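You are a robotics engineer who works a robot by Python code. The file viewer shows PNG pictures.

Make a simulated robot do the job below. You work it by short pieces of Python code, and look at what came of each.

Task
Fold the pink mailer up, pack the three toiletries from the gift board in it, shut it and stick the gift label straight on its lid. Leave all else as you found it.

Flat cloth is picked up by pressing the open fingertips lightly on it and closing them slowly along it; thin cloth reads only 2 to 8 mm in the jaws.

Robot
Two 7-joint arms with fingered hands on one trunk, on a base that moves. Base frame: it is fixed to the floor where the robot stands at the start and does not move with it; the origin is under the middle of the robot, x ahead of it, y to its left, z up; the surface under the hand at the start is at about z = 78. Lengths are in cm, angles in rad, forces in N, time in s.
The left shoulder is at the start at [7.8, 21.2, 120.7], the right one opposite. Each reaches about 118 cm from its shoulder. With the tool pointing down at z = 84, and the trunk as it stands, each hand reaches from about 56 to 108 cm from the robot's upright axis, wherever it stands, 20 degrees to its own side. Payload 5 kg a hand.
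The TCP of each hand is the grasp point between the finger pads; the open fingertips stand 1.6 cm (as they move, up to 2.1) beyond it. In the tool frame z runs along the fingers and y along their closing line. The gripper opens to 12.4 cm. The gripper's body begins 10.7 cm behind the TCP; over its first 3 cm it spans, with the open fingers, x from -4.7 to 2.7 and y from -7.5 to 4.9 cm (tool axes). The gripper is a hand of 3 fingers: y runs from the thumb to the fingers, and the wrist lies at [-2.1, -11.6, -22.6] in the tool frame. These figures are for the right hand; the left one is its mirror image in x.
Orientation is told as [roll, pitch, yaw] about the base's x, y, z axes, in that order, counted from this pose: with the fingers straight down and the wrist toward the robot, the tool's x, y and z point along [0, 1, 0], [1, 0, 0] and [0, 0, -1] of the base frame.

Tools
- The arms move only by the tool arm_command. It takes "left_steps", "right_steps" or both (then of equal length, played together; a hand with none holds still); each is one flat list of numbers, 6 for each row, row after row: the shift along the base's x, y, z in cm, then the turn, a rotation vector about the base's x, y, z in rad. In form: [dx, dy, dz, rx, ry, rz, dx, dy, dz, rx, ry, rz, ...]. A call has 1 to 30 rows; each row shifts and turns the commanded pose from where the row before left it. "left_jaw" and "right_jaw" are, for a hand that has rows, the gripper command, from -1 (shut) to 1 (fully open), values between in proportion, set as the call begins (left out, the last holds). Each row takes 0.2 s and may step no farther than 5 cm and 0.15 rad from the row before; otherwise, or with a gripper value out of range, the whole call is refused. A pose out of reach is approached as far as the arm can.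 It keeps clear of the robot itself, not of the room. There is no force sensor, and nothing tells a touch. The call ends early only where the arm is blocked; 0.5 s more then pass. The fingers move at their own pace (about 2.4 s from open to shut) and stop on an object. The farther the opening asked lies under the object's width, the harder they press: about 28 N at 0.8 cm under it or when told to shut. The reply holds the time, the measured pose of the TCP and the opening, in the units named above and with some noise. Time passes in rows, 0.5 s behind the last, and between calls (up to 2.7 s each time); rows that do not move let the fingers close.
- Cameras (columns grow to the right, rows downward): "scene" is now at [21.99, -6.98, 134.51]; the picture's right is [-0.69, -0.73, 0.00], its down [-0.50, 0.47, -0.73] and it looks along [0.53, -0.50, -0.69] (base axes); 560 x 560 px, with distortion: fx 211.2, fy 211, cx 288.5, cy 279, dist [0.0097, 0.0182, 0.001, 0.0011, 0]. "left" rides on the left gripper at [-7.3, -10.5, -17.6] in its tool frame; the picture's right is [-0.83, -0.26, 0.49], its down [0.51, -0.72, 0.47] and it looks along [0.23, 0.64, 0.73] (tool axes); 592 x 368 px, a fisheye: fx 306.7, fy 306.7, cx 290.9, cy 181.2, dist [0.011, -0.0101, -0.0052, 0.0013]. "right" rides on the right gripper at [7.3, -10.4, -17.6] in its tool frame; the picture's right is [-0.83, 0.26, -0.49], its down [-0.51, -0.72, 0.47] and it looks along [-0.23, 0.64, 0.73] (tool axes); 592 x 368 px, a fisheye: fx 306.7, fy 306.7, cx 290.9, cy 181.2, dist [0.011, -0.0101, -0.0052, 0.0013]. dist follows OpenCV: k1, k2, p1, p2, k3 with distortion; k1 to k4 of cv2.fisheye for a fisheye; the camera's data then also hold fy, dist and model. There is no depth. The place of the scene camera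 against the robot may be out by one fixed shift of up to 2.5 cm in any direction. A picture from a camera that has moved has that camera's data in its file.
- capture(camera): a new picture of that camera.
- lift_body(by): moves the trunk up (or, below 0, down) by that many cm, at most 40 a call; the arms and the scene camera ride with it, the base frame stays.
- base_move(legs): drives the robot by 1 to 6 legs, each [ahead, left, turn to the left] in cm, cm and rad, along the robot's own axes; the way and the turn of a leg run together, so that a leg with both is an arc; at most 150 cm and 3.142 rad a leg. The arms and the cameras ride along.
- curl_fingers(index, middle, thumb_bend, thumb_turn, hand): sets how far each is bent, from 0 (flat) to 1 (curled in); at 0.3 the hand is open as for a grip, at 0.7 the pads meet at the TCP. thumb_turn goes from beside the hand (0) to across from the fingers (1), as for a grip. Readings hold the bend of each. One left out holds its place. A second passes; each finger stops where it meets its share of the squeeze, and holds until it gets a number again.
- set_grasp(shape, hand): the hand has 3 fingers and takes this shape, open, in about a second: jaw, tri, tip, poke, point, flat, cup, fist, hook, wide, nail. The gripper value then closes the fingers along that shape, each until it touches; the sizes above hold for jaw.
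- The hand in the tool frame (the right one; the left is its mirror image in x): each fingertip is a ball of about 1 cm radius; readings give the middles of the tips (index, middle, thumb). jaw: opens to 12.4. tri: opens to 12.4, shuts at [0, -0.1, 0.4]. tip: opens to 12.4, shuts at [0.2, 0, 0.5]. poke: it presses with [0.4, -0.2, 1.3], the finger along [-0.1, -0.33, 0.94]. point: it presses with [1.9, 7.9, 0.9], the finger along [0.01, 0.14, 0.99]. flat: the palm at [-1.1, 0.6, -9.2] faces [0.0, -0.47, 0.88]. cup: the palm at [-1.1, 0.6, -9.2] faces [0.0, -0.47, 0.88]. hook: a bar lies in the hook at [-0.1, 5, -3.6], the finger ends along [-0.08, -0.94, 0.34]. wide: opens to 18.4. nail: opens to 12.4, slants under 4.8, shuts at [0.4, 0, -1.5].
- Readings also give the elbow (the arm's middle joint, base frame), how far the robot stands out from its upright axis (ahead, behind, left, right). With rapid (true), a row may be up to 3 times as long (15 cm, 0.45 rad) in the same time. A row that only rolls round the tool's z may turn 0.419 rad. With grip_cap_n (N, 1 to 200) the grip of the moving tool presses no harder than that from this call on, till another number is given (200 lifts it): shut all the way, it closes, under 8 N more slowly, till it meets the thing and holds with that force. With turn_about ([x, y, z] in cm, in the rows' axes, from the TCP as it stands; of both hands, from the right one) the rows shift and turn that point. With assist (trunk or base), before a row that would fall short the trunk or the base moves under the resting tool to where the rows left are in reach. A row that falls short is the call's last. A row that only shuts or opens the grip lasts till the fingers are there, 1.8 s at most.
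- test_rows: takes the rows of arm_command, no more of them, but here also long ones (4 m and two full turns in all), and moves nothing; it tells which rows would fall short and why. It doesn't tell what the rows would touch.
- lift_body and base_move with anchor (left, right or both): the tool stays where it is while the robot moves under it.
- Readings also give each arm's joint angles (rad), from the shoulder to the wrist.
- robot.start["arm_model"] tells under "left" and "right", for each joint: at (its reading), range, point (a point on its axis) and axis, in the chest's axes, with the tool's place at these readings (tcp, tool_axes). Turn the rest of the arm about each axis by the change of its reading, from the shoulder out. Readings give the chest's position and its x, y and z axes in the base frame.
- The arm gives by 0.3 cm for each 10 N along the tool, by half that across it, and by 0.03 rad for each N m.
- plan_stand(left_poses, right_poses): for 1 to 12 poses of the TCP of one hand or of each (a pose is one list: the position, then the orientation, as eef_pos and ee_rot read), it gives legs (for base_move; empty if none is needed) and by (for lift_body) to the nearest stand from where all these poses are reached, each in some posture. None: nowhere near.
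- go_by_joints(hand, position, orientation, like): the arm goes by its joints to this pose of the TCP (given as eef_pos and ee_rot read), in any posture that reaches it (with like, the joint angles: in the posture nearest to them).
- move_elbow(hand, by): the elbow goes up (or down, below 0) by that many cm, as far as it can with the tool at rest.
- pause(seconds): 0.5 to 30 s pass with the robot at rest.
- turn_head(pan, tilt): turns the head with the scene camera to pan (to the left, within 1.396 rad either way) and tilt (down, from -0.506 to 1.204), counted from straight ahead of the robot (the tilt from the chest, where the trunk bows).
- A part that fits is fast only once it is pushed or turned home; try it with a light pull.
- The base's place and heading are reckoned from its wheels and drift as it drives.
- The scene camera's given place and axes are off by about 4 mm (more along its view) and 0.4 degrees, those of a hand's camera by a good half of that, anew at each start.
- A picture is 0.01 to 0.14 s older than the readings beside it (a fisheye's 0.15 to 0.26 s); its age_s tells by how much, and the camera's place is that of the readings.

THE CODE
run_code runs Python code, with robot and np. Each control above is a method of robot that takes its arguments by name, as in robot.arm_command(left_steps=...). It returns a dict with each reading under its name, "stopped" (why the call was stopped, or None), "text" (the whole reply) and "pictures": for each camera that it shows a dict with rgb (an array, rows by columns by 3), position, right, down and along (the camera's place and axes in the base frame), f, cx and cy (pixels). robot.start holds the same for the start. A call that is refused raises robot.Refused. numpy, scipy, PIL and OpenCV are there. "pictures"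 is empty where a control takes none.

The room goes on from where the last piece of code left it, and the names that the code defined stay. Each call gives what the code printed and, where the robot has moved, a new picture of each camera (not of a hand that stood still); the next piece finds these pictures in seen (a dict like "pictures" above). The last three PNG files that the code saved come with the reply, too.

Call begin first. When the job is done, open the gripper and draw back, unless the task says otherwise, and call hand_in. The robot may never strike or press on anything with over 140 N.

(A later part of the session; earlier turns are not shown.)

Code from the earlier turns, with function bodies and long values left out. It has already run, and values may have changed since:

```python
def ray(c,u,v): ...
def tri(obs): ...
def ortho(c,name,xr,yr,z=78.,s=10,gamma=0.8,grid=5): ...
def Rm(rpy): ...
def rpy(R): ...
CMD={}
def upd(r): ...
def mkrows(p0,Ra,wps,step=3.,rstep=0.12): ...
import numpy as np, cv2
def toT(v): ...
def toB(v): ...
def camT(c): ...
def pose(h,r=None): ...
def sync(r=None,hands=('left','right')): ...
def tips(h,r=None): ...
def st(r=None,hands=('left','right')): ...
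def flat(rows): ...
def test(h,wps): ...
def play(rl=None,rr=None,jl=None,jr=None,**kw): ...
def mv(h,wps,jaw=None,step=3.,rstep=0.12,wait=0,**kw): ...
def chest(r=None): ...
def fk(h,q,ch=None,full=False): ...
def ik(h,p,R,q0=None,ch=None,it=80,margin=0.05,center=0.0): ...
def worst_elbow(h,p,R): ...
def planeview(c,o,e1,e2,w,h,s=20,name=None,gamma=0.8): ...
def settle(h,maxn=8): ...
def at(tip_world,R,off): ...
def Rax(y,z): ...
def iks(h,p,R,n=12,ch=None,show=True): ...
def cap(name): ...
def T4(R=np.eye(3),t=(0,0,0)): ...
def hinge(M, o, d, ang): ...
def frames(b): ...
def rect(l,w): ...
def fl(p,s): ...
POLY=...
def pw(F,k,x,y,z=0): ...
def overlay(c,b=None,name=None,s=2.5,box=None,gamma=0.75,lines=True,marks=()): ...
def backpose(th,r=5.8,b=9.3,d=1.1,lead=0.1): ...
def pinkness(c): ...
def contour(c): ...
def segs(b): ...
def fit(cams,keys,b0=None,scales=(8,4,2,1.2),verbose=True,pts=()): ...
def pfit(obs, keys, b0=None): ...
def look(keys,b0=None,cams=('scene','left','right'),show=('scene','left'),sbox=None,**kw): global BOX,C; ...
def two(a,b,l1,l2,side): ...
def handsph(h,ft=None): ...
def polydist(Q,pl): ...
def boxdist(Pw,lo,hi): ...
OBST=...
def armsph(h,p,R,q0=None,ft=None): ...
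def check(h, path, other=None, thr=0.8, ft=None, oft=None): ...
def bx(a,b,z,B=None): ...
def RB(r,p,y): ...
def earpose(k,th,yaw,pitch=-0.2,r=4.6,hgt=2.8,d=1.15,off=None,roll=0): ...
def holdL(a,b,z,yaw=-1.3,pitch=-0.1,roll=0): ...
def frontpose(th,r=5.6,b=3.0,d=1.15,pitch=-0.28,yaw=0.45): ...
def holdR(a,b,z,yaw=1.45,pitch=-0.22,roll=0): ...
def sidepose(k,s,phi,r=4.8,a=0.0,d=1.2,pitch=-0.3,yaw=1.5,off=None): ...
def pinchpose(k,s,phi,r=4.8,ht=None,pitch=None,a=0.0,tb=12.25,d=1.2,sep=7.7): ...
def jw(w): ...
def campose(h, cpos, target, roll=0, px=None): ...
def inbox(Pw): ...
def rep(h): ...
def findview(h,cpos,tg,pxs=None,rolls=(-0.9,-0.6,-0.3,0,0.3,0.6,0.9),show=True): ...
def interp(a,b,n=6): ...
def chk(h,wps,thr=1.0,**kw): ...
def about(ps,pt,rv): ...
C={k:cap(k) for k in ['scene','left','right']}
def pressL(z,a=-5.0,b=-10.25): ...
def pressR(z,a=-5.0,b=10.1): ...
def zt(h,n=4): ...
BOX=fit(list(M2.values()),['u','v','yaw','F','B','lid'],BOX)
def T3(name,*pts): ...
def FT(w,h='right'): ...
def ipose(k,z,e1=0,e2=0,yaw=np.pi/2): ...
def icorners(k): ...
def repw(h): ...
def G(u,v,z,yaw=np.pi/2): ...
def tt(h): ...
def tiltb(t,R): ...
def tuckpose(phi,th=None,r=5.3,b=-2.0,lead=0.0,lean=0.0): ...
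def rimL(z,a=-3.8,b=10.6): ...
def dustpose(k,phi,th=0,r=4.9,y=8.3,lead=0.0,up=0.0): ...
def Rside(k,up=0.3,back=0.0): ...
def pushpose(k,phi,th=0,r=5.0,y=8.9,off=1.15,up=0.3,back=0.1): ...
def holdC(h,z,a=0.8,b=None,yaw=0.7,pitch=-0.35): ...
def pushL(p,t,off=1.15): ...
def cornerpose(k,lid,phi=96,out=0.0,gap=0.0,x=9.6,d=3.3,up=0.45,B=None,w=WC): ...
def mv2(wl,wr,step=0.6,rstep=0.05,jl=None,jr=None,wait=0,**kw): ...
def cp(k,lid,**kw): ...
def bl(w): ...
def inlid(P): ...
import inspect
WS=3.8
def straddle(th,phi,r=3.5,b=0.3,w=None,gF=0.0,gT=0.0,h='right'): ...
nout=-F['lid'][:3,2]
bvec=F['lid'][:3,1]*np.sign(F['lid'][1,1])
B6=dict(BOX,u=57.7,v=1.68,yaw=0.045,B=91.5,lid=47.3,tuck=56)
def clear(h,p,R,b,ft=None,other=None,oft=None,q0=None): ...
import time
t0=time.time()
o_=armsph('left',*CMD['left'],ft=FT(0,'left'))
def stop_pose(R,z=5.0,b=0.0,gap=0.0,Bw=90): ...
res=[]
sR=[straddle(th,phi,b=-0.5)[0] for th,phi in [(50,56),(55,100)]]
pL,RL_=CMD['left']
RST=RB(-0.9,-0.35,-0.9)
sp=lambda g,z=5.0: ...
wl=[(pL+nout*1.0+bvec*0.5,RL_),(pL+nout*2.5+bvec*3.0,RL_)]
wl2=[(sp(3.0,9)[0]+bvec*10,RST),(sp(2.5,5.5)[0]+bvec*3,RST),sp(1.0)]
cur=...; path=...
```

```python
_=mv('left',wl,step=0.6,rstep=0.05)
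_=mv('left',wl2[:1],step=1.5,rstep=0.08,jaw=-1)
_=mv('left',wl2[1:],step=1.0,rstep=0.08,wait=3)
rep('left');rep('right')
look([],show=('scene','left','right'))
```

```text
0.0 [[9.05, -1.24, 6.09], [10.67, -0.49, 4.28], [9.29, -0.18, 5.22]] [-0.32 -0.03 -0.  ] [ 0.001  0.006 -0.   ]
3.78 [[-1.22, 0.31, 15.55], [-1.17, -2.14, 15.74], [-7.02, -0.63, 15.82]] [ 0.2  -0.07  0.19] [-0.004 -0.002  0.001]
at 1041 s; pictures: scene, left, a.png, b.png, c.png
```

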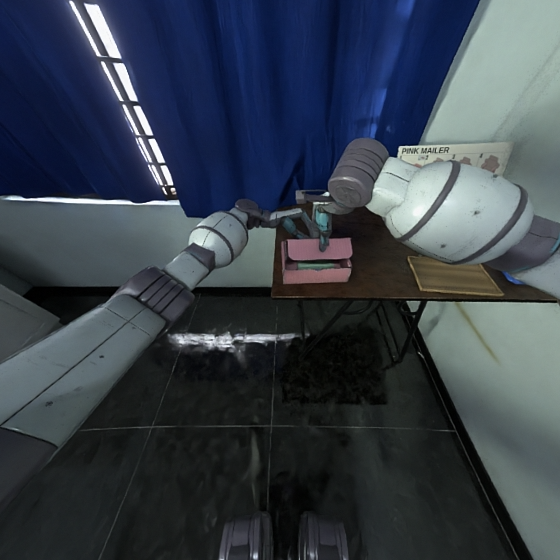

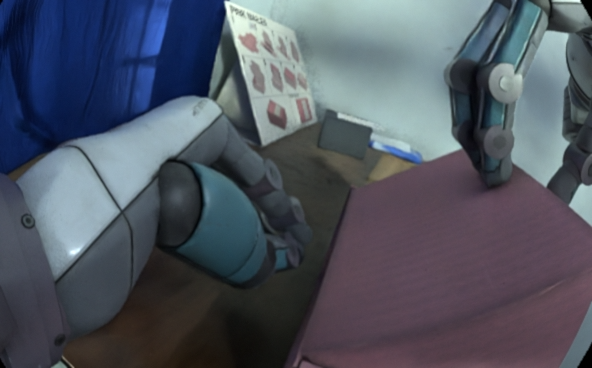

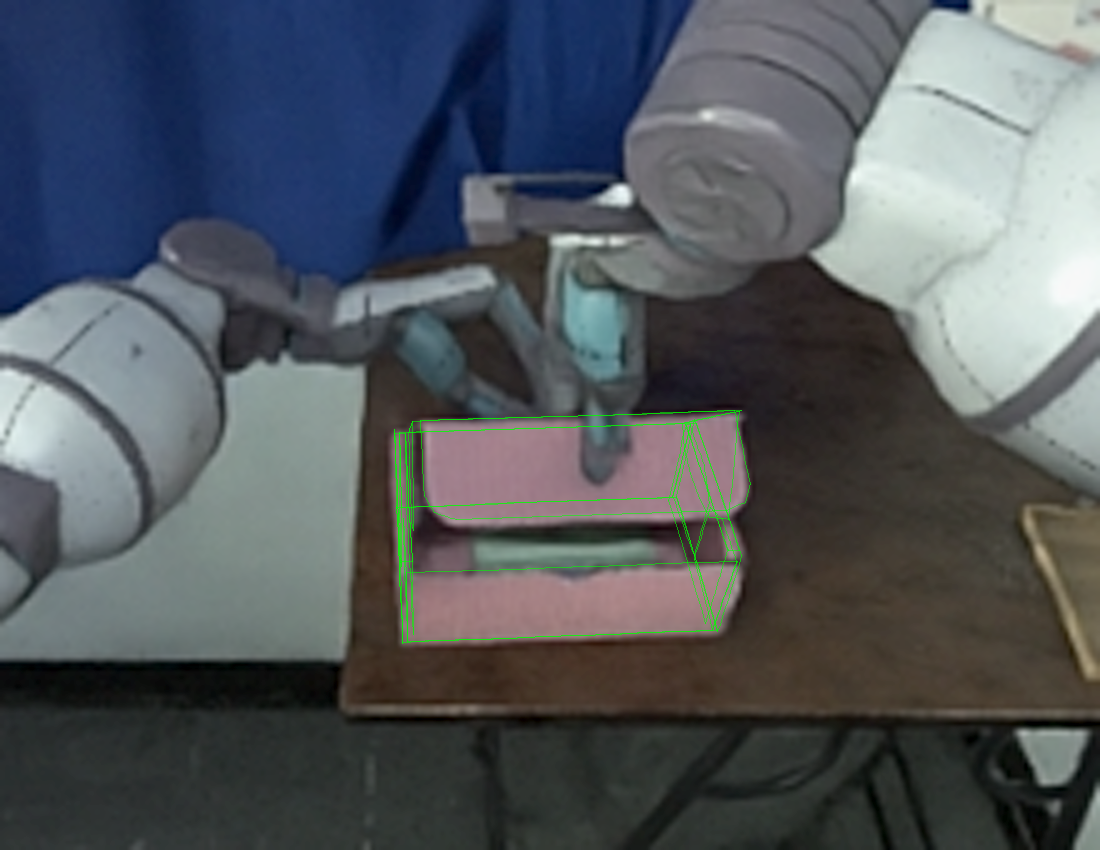

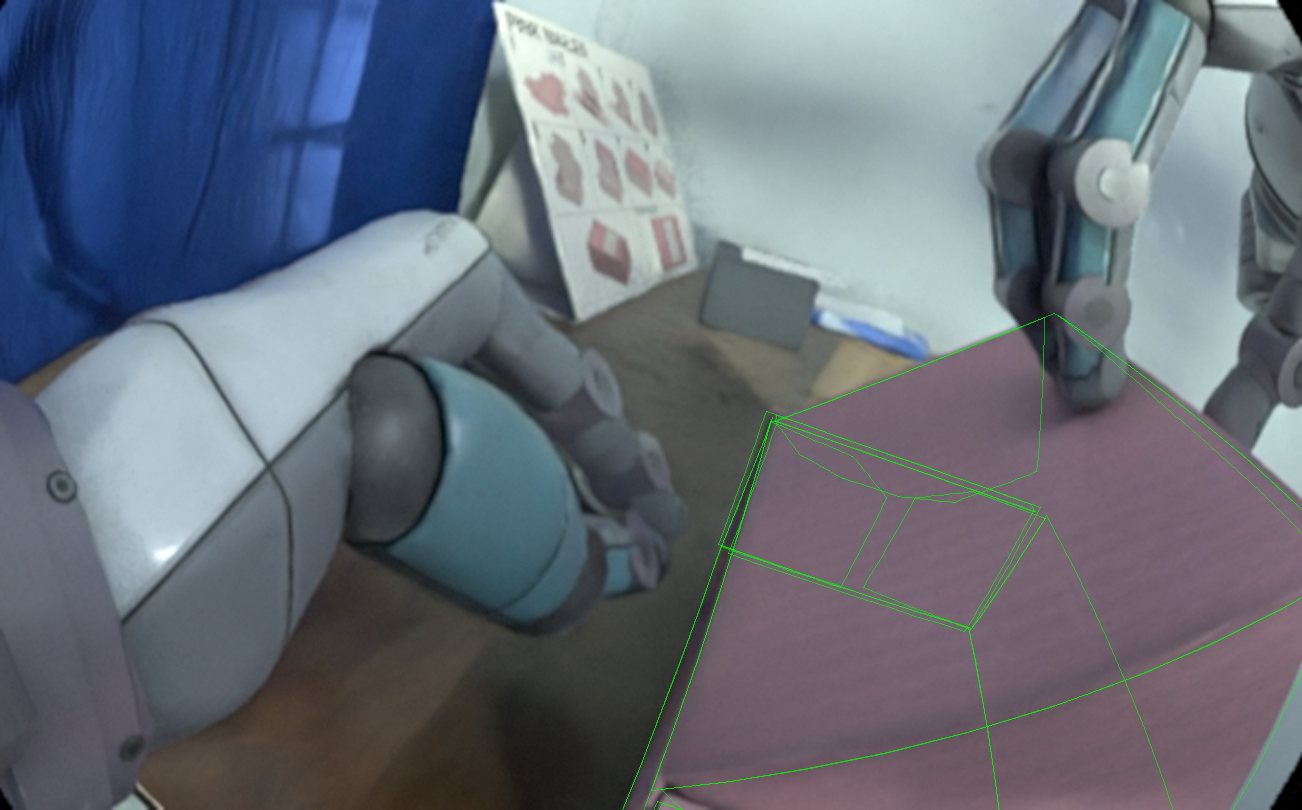

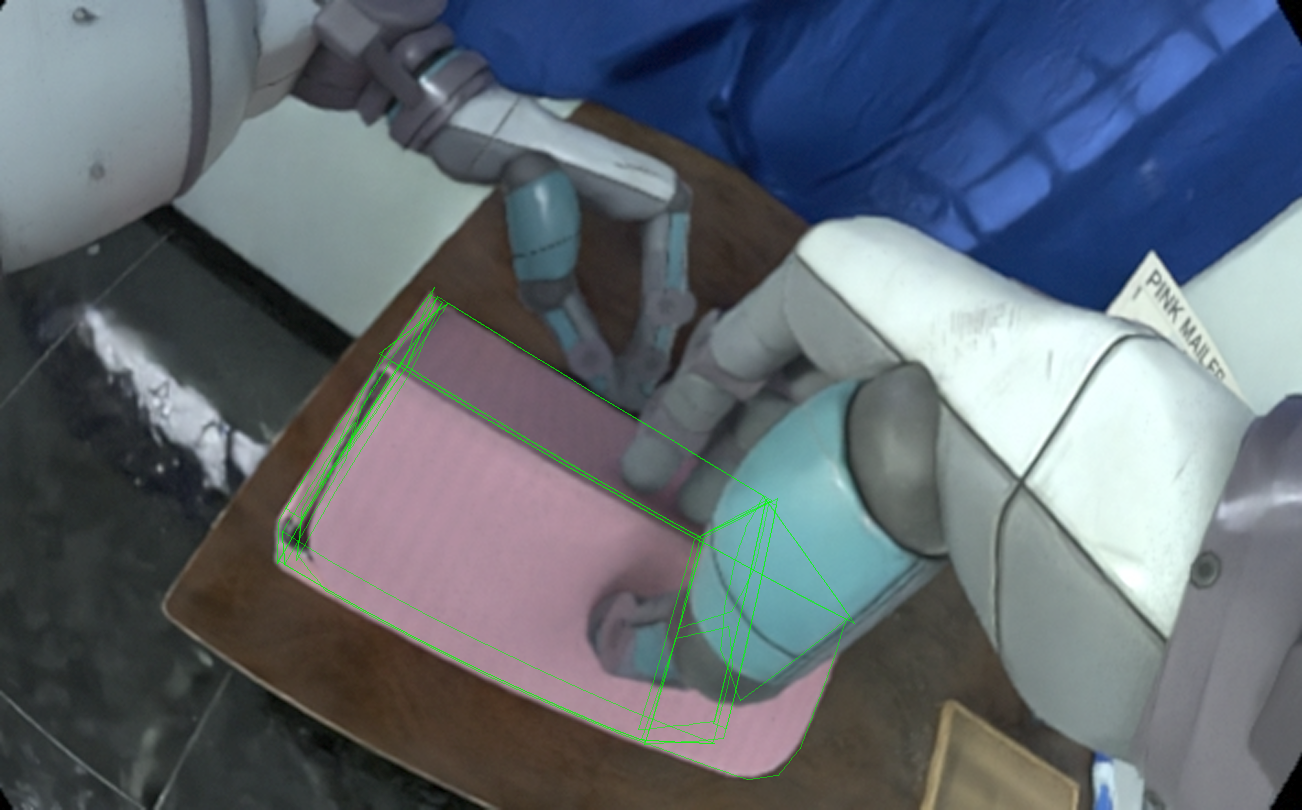

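```python
BOX.update(B6)
_=mv('left',[sp(-0.05)],step=0.3,rstep=0.05)
wr=[]
for th,phi,Bw in [(50.5,63,91.5),(50.5,70,91.3),(50.7,78,91),(51,85,90.7)]:
    BOX['B']=Bw; wr.append(straddle(th,phi,b=-0.5)[0])
_=mv('right',wr,step=0.25,rstep=0.03,wait=3)
rep('left');rep('right')
BOX.update(B=90.7,lid=49.5,tuck=82)
look(['lid','tuck'],show=('scene','left','right'))
```

```text
0.0 [[7.88, -1.29, 6.03], [9.49, -0.54, 4.22], [8.11, -0.23, 5.16]] [-0.45 -0.08 -0.06] [ 0.001  0.006 -0.   ]
3.69 [[-1.04, 0.22, 15.22], [-1.04, -2.23, 15.42], [-6.7, -0.72, 13.95]] [ 0.08 -0.17  0.19] [-0.005  0.003  0.001]
{'lid': 50.94, 'tuck': 75.8} n 877 med 0.6
at 1045 s; pictures: scene, right, left, a.png, b.png, c.png
```

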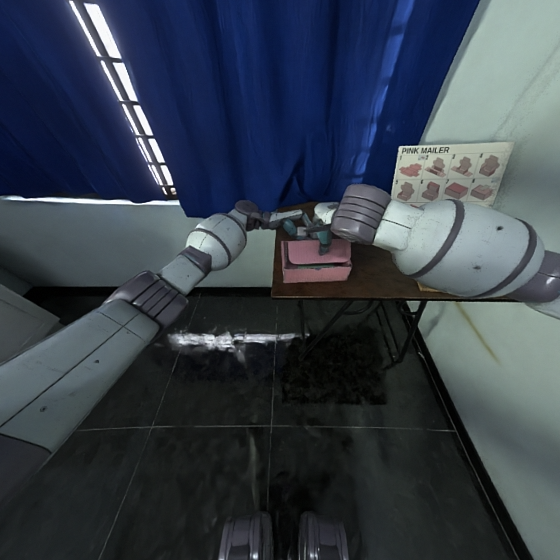

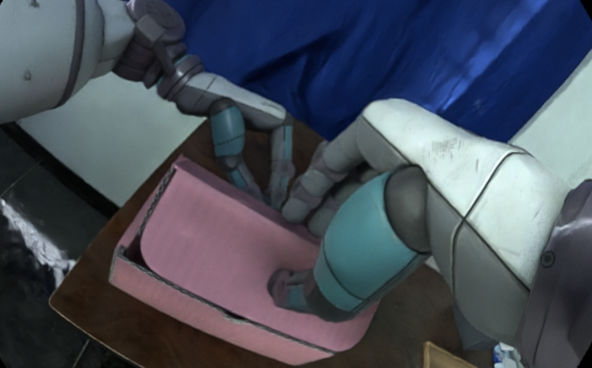

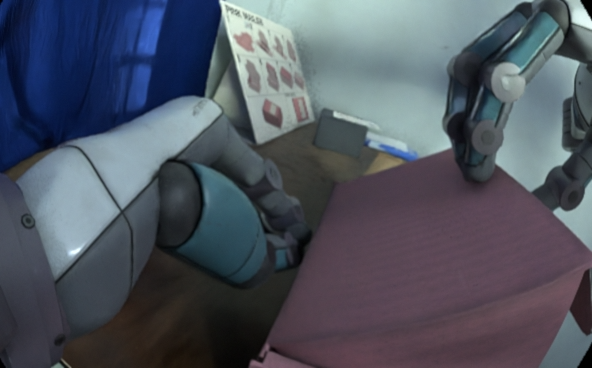

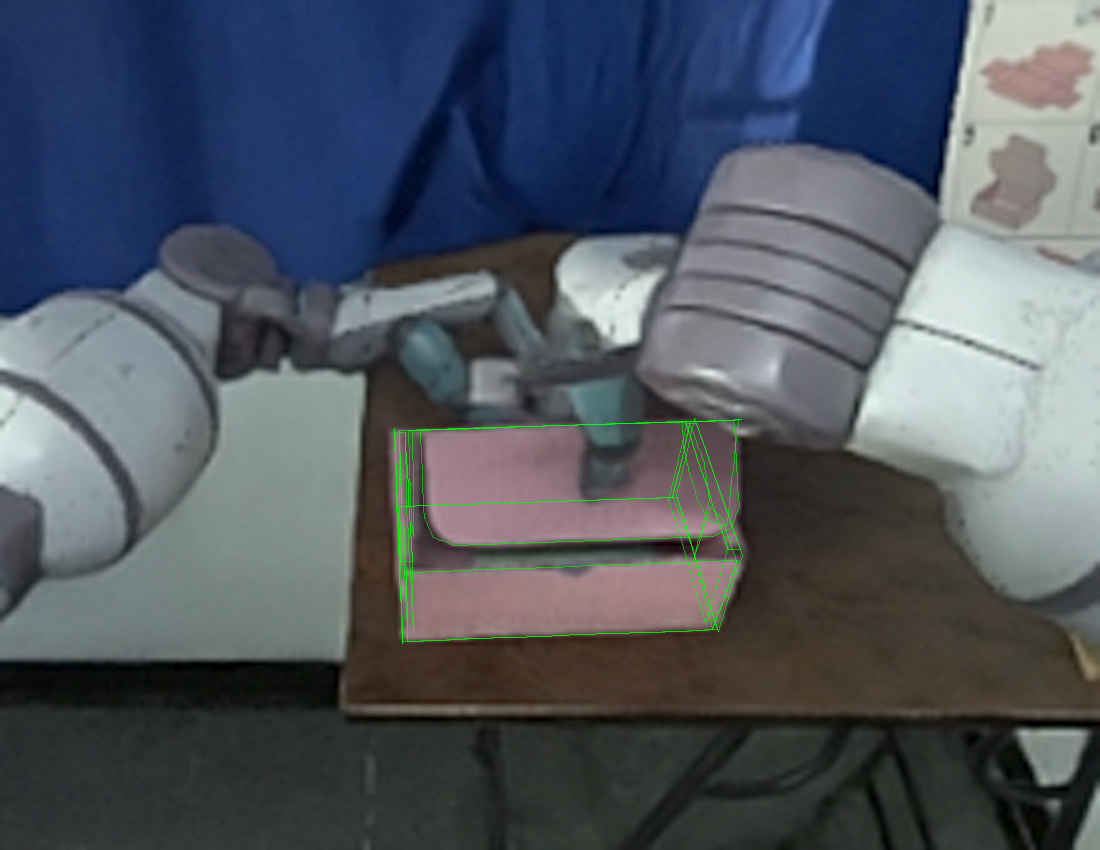

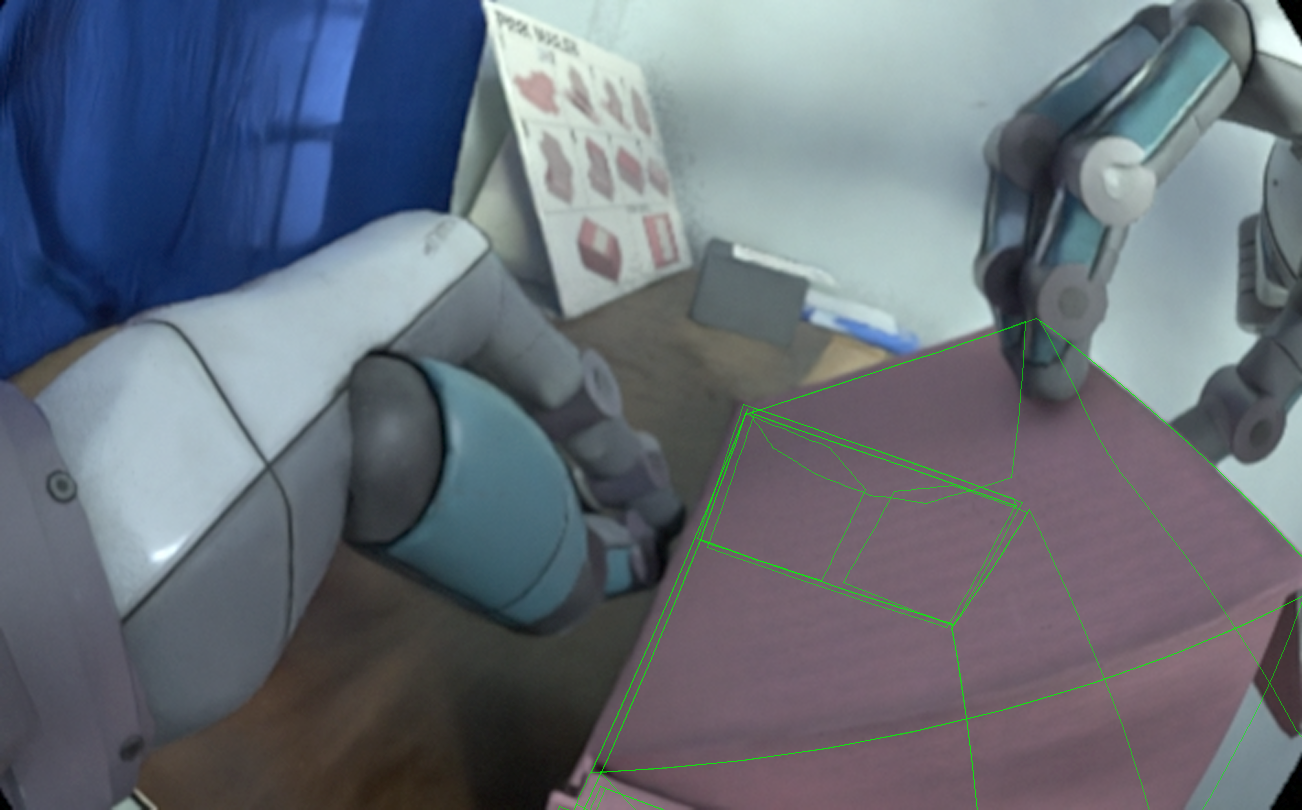

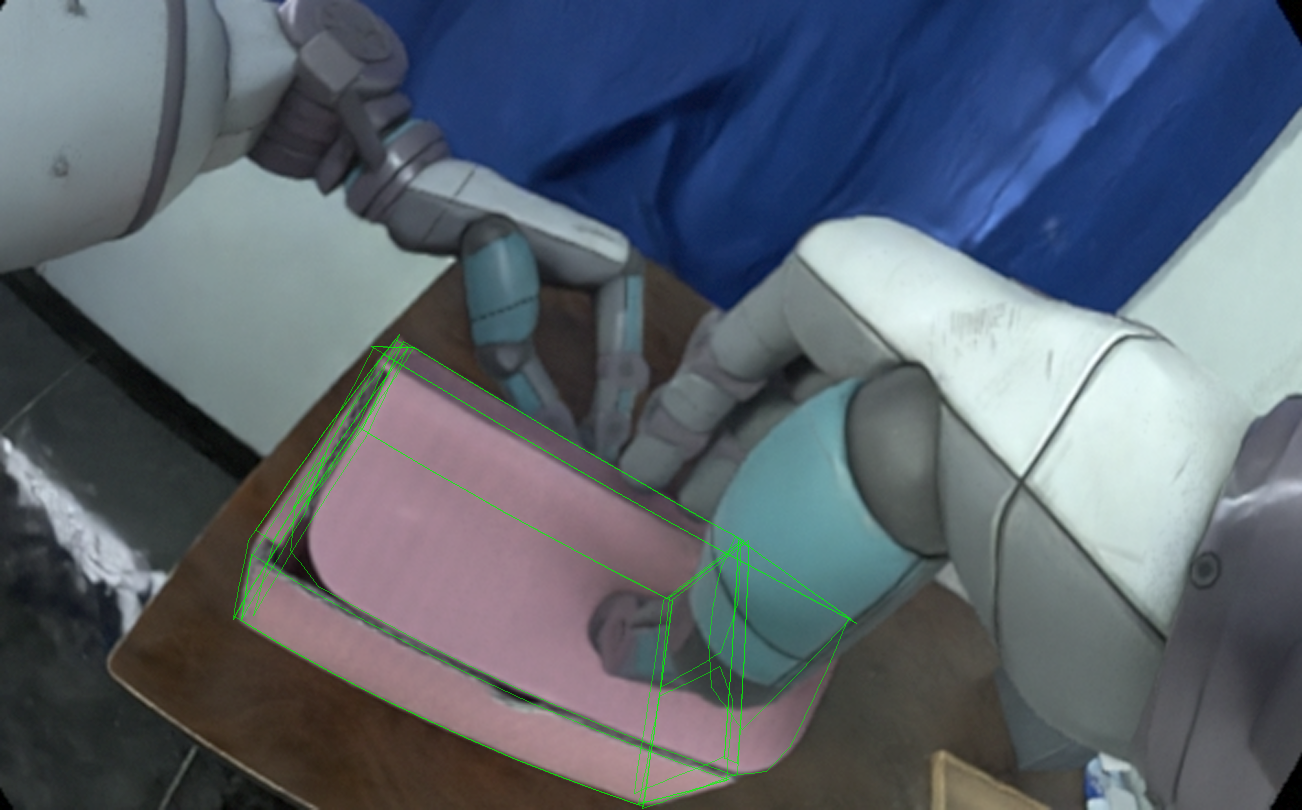

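```python
BOX.update(B6)
wr=[]
for th,phi,Bw in [(51,91,90.5),(51,97,90.2),(51.5,103,90)]:
    BOX['B']=Bw; wr.append(straddle(th,phi,b=-0.5)[0])
_=mv('right',wr,step=0.2,rstep=0.025,wait=3)
rep('left');rep('right')
BOX.update(B=90,lid=52,tuck=95)
look(['u','B','lid','tuck'],show=('scene','left','right'))
F_=frames(BOX); print('tip',inbox(pw(F_,'tuck',6.8,0,0)))
```

```text
0.0 [[7.93, -1.34, 6.07], [9.54, -0.61, 4.3], [8.34, -0.21, 5.13]] [-0.41 -0.05 -0.08] [0.001 0.003 0.   ]
3.81 [[-0.71, 0.38, 14.68], [-0.72, -2.07, 14.87], [-6.24, -0.51, 12.96]] [-0.17 -0.04  0.15] [-0.005  0.002  0.006]
{'u': 58.19, 'B': 89.01, 'lid': 54.64, 'tuck': 81.09} n 926 med 0.65
tip [-8.43 -0.   10.22]
at 1048 s; pictures: scene, right, a.png, b.png, c.png
```

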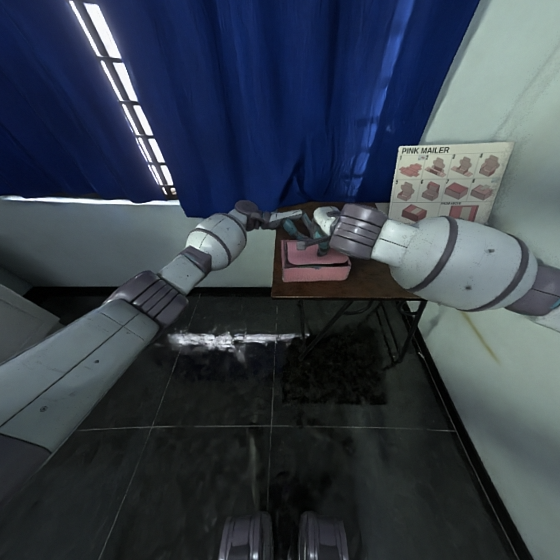

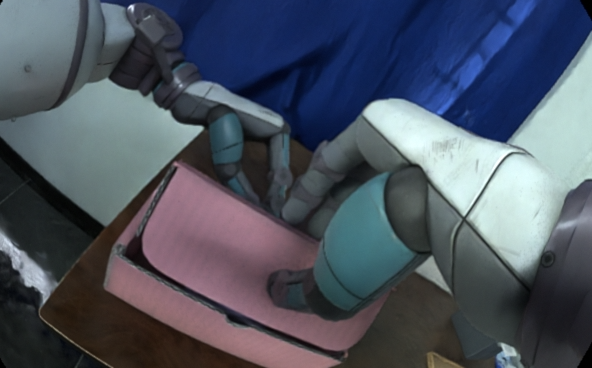

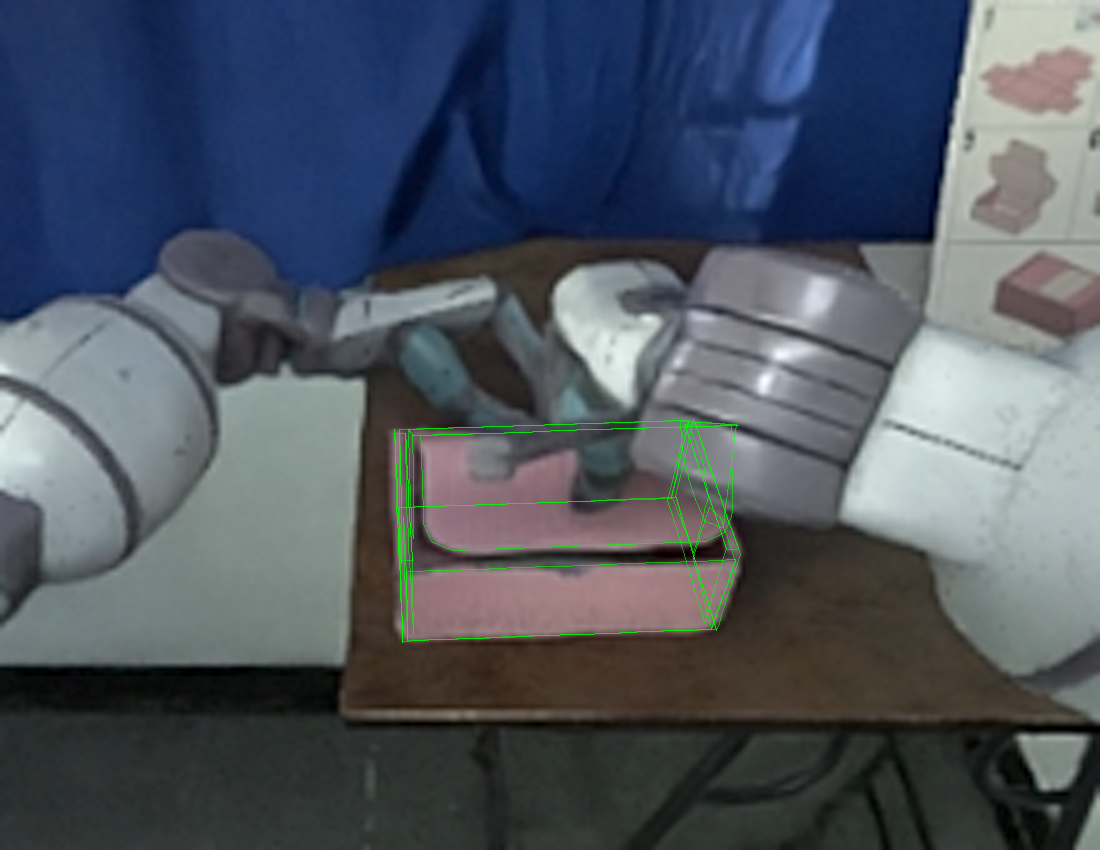

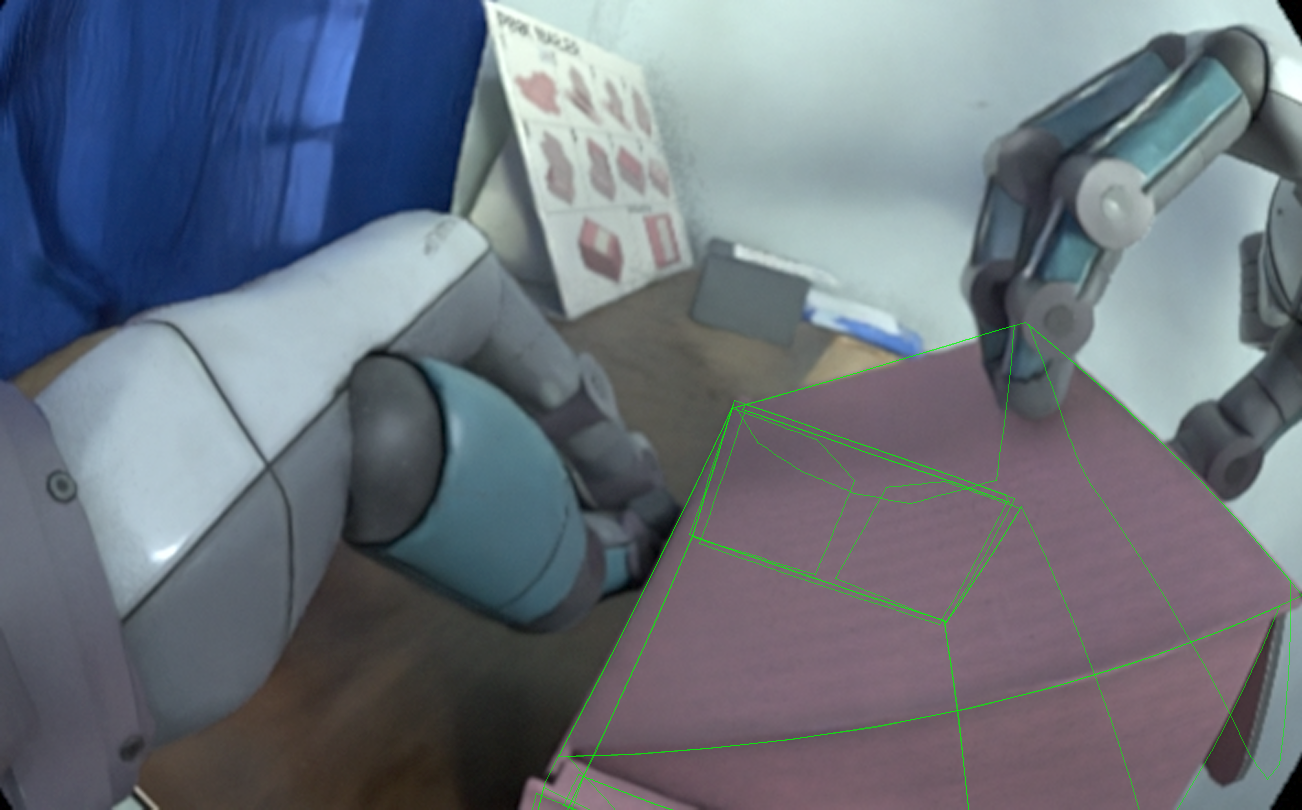

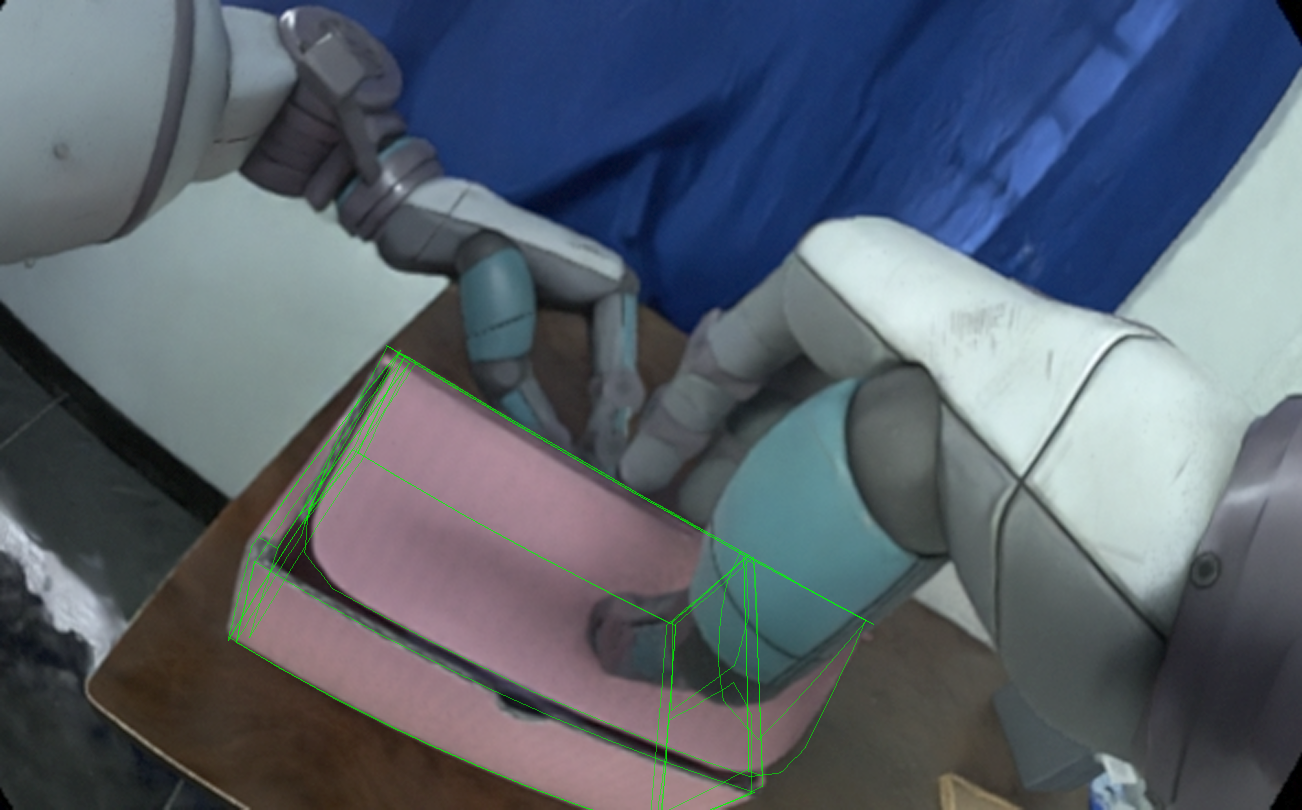

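```python
def hitb(c,u,v,b):
    d=ray(c,u,v); o=np.array(c['position']) if 'position' in c else None
    bv=np.array([-np.sin(BOX['yaw']),np.cos(BOX['yaw']),0]); t=(b-(o-bx(0,0,0))@bv)/(d@bv)
    return inbox(o+t*d)
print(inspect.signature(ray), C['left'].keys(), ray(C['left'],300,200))
overlay(C['left'],name='a.png',s=8,box=(492,240,592,368),lines=False,gamma=0.6)
```

```text
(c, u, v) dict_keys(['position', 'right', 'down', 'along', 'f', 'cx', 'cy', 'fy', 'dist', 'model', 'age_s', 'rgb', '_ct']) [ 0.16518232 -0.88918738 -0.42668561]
at 1048 s; pictures: a.png
```

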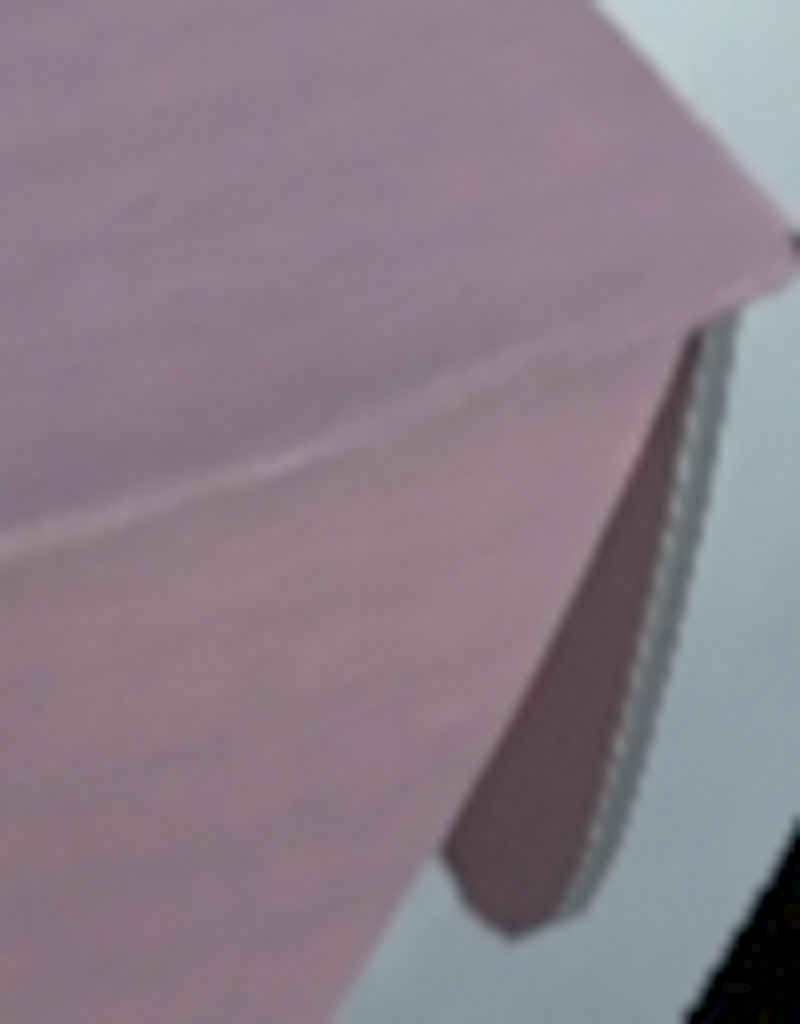

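```python
c_=C['left']
print(c_['position'], inbox(c_['position']))
for (X,Y,b_) in [(722,315,9.3),(700,450,9.3),(660,650,9.3),(610,830,9.3),(570,915,8.9),(512,940,7.5),(445,850,5),(690,335,9.75),(445,848,9.85),(330,1020,9.9)]:
    print((X,Y),hitb(c_,492+X/8-0.5+1/16,240+Y/8-0.5+1/16,b_))
print(POLY['tuck'],POLY['dL'])
F_=frames(BOX)
print([inbox(pw(F_,'tuck',x_,9.3,0)).tolist() for x_ in (0,3,5,6.8)])
print([inbox(pw(F_,'dL',*p_,0)).tolist() for p_ in POLY['dL']])
```

```text
[63.06813041 19.29733866 95.78774   ] [ 5.66 17.38 17.69]
(722, 315) [-3.87  9.3  14.42]
(700, 450) [-4.36  9.3  13.75]
(660, 650) [-5.19  9.3  12.63]
(610, 830) [-6.01  9.3  11.46]
(570, 915) [-6.92  8.9  10.48]
(512, 940) [-8.62  7.5   9.  ]
(445, 850) [-10.37   5.     7.67]
(690, 335) [-3.21  9.75 14.46]
(445, 848) [-4.08  9.85 11.61]
(330, 1020) [-4.33  9.9  10.39]
[(0, -9.3), (5.2, -9.3), (6.4, -8.8), (6.9, -7.6), (6.9, 7.6), (6.4, 8.8), (5.2, 9.3), (0, 9.3)] [(0, -0.2), (1.8, -0.6), (3.6, -2.0), (5.3, -4.0), (6.5, -6.3), (6.5, -10.3), (0, -12.5)]
[[-3.59, 9.3, 15.0], [-5.73, 9.3, 12.89], [-7.15, 9.3, 11.49], [-8.43, 9.3, 10.22]]
[[6.71, 9.75, 7.42], [5.33, 9.78, 6.21], [3.13, 9.81, 5.59], [0.51, 9.84, 5.4], [-2.05, 9.86, 5.8], [-5.27, 9.86, 8.17], [-3.19, 9.75, 14.71]]
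at 1048 s; pictures: none, as the robot has not moved
```

```python
B7=dict(BOX,u=58.15,B=89.2)
BOX.update(B7)
print('now',inbox(CMD['right'][0]),rpy(CMD['right'][1]))
for th,phi in [(53,90),(53,95),(53,100),(53,104)]:
    w_,bb,t_,x_=straddle(th,phi,b=-0.5); print(th,phi,inbox(w_[0]),round(t_,2),inbox(pw(frames(bb),'tuck',6.9,0,0)))
_=mv('right',[straddle(th,phi,b=-0.5)[0] for th,phi in [(53,97),(53,102)]],step=0.15,rstep=0.02,wait=3)
rep('left');rep('right')
BOX.update(lid=54,tuck=98)
look([],show=('scene','right'))
overlay(cap('left'),name='c.png',s=5,box=(432,200,592,368),lines=True,gamma=0.6)
```

```text
now [-3.8  -0.48 14.07] [-1.00613962e-16 -3.41197235e-01  4.50000000e-02]
53 90 [-3.9  -0.5  14.29] 0.31 [-7.68  0.    9.61]
53 95 [-3.74 -0.5  14.1 ] 0.34 [-7.19  0.    9.27]
53 100 [-3.55 -0.5  13.91] 0.36 [-6.66  0.    8.97]
53 104 [-3.38 -0.5  13.76] 0.37 [-6.23  0.    8.77]
0.0 [[7.67, -1.29, 6.03], [9.16, -0.74, 4.25], [7.93, -0.33, 5.23]] [-0.41 -0.02 -0.06] [0.003 0.005 0.   ]
3.74 [[-0.82, 0.33, 14.51], [-0.83, -2.12, 14.71], [-6.22, -0.65, 12.57]] [-0.15 -0.09  0.15] [-0.007  0.003  0.009]
at 1049 s; pictures: scene, right, a.png, b.png, c.png
```

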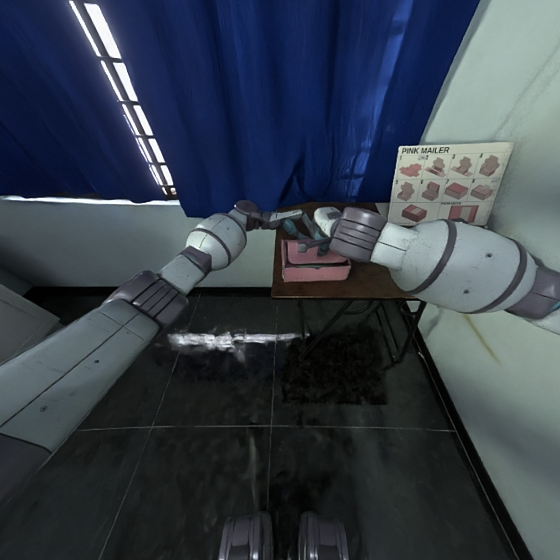

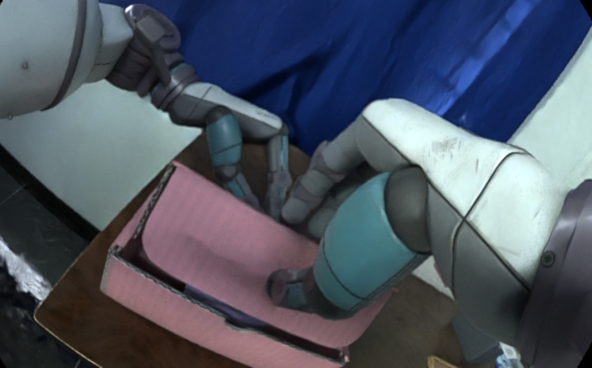

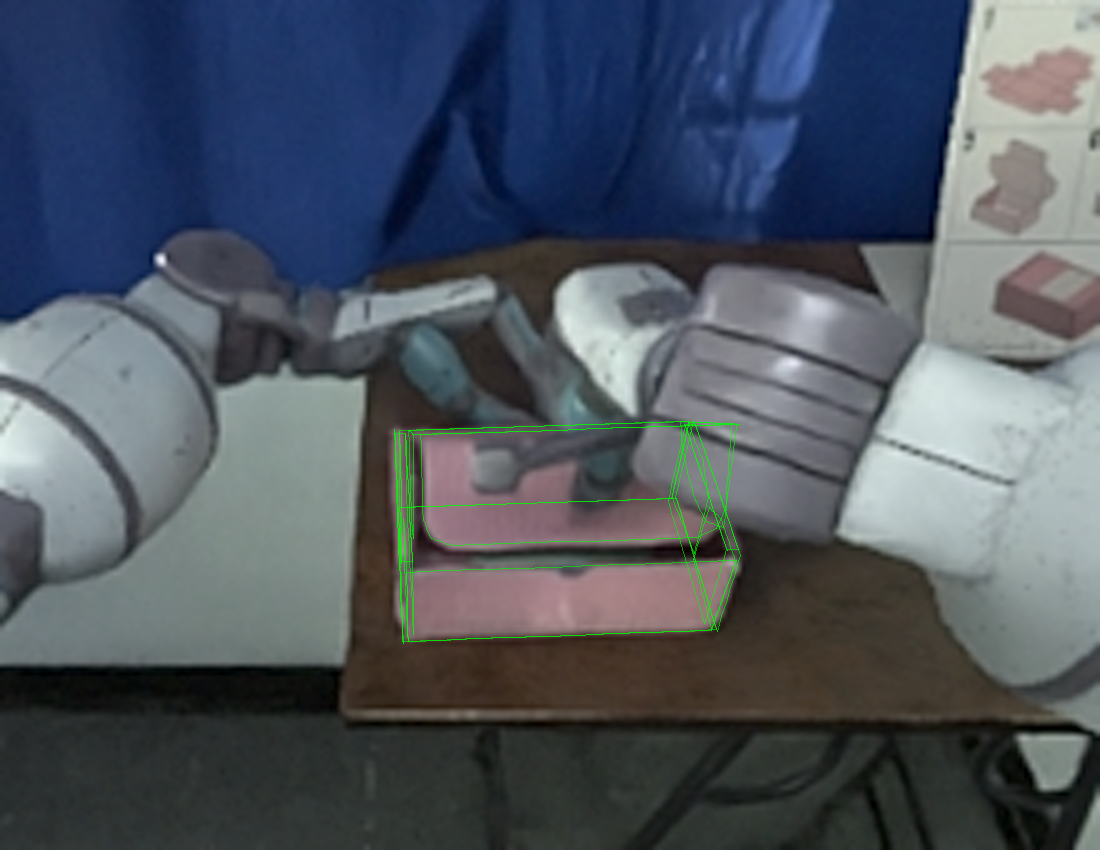

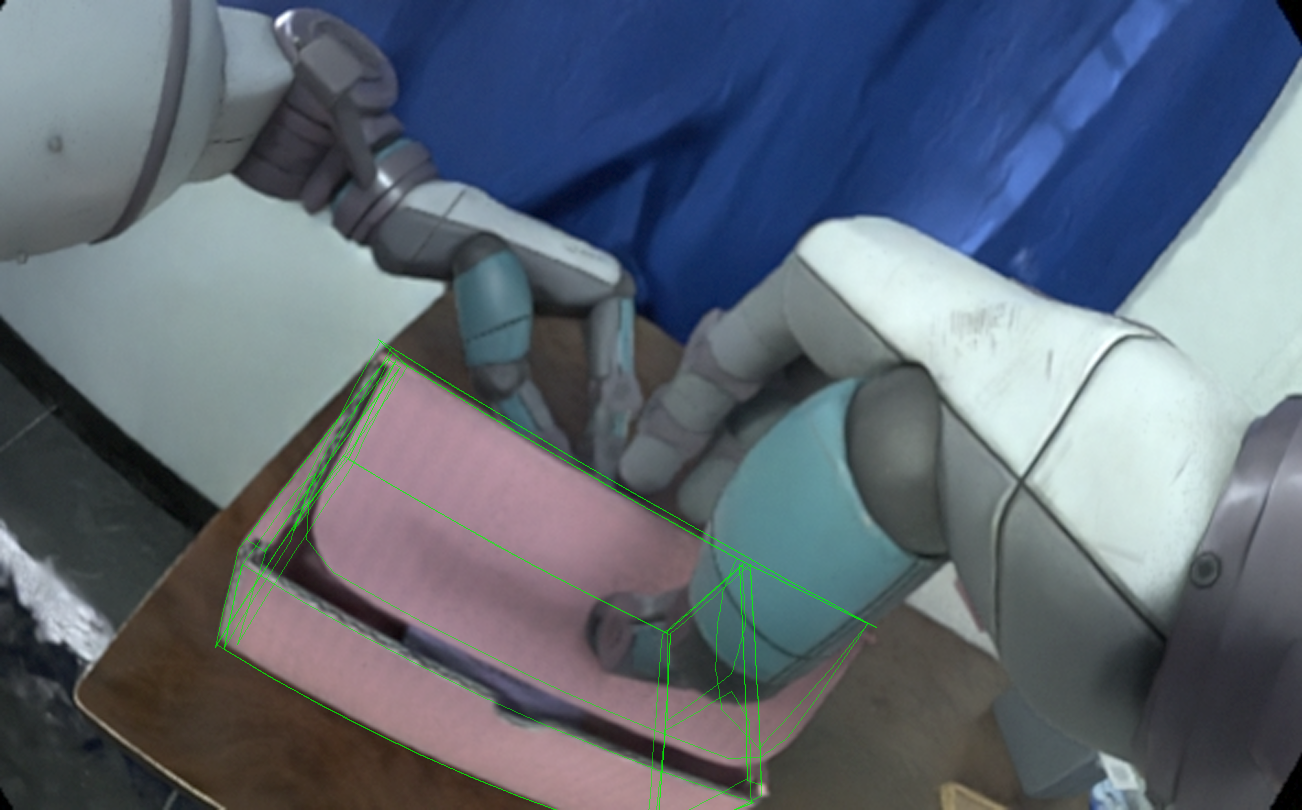

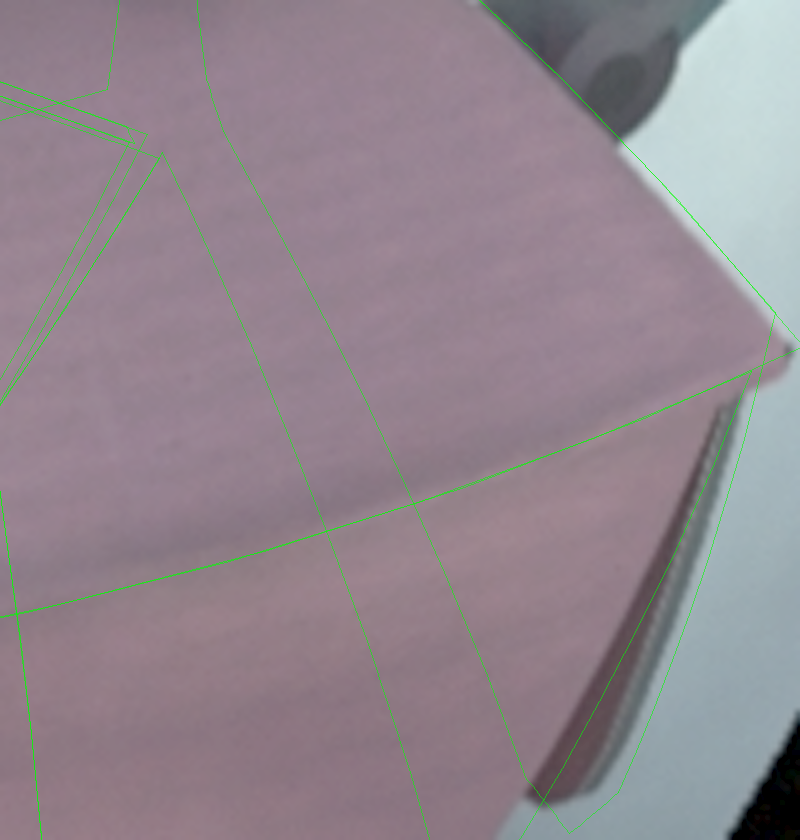

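```python
BOX.update(B7)
_=mv('right',[straddle(th,phi,b=-0.5)[0] for th,phi in [(54,105),(56,106),(58.5,106)]],step=0.2,rstep=0.02,wait=3)
rep('left');rep('right')
BOX.update(lid=59.3,tuck=101)
look([],show=('scene','right'))
overlay(cap('left'),name='c.png',s=5,box=(432,200,592,368),lines=True,gamma=0.6)
print(inbox(pw(frames(BOX),'tuck',6.9,0,0)))
```

```text
0.0 [[7.68, -1.37, 6.08], [9.15, -0.69, 4.21], [7.87, -0.27, 5.13]] [-0.42 -0.03 -0.05] [0.003 0.005 0.   ]
3.74 [[-1.22, 0.26, 13.46], [-1.25, -2.19, 13.66], [-6.4, -0.72, 10.98]] [-0.1  -0.16 -0.02] [-0.007  0.006  0.007]
[-6.65 -0.    7.63]
at 1052 s; pictures: scene, right, a.png, b.png, c.png
```

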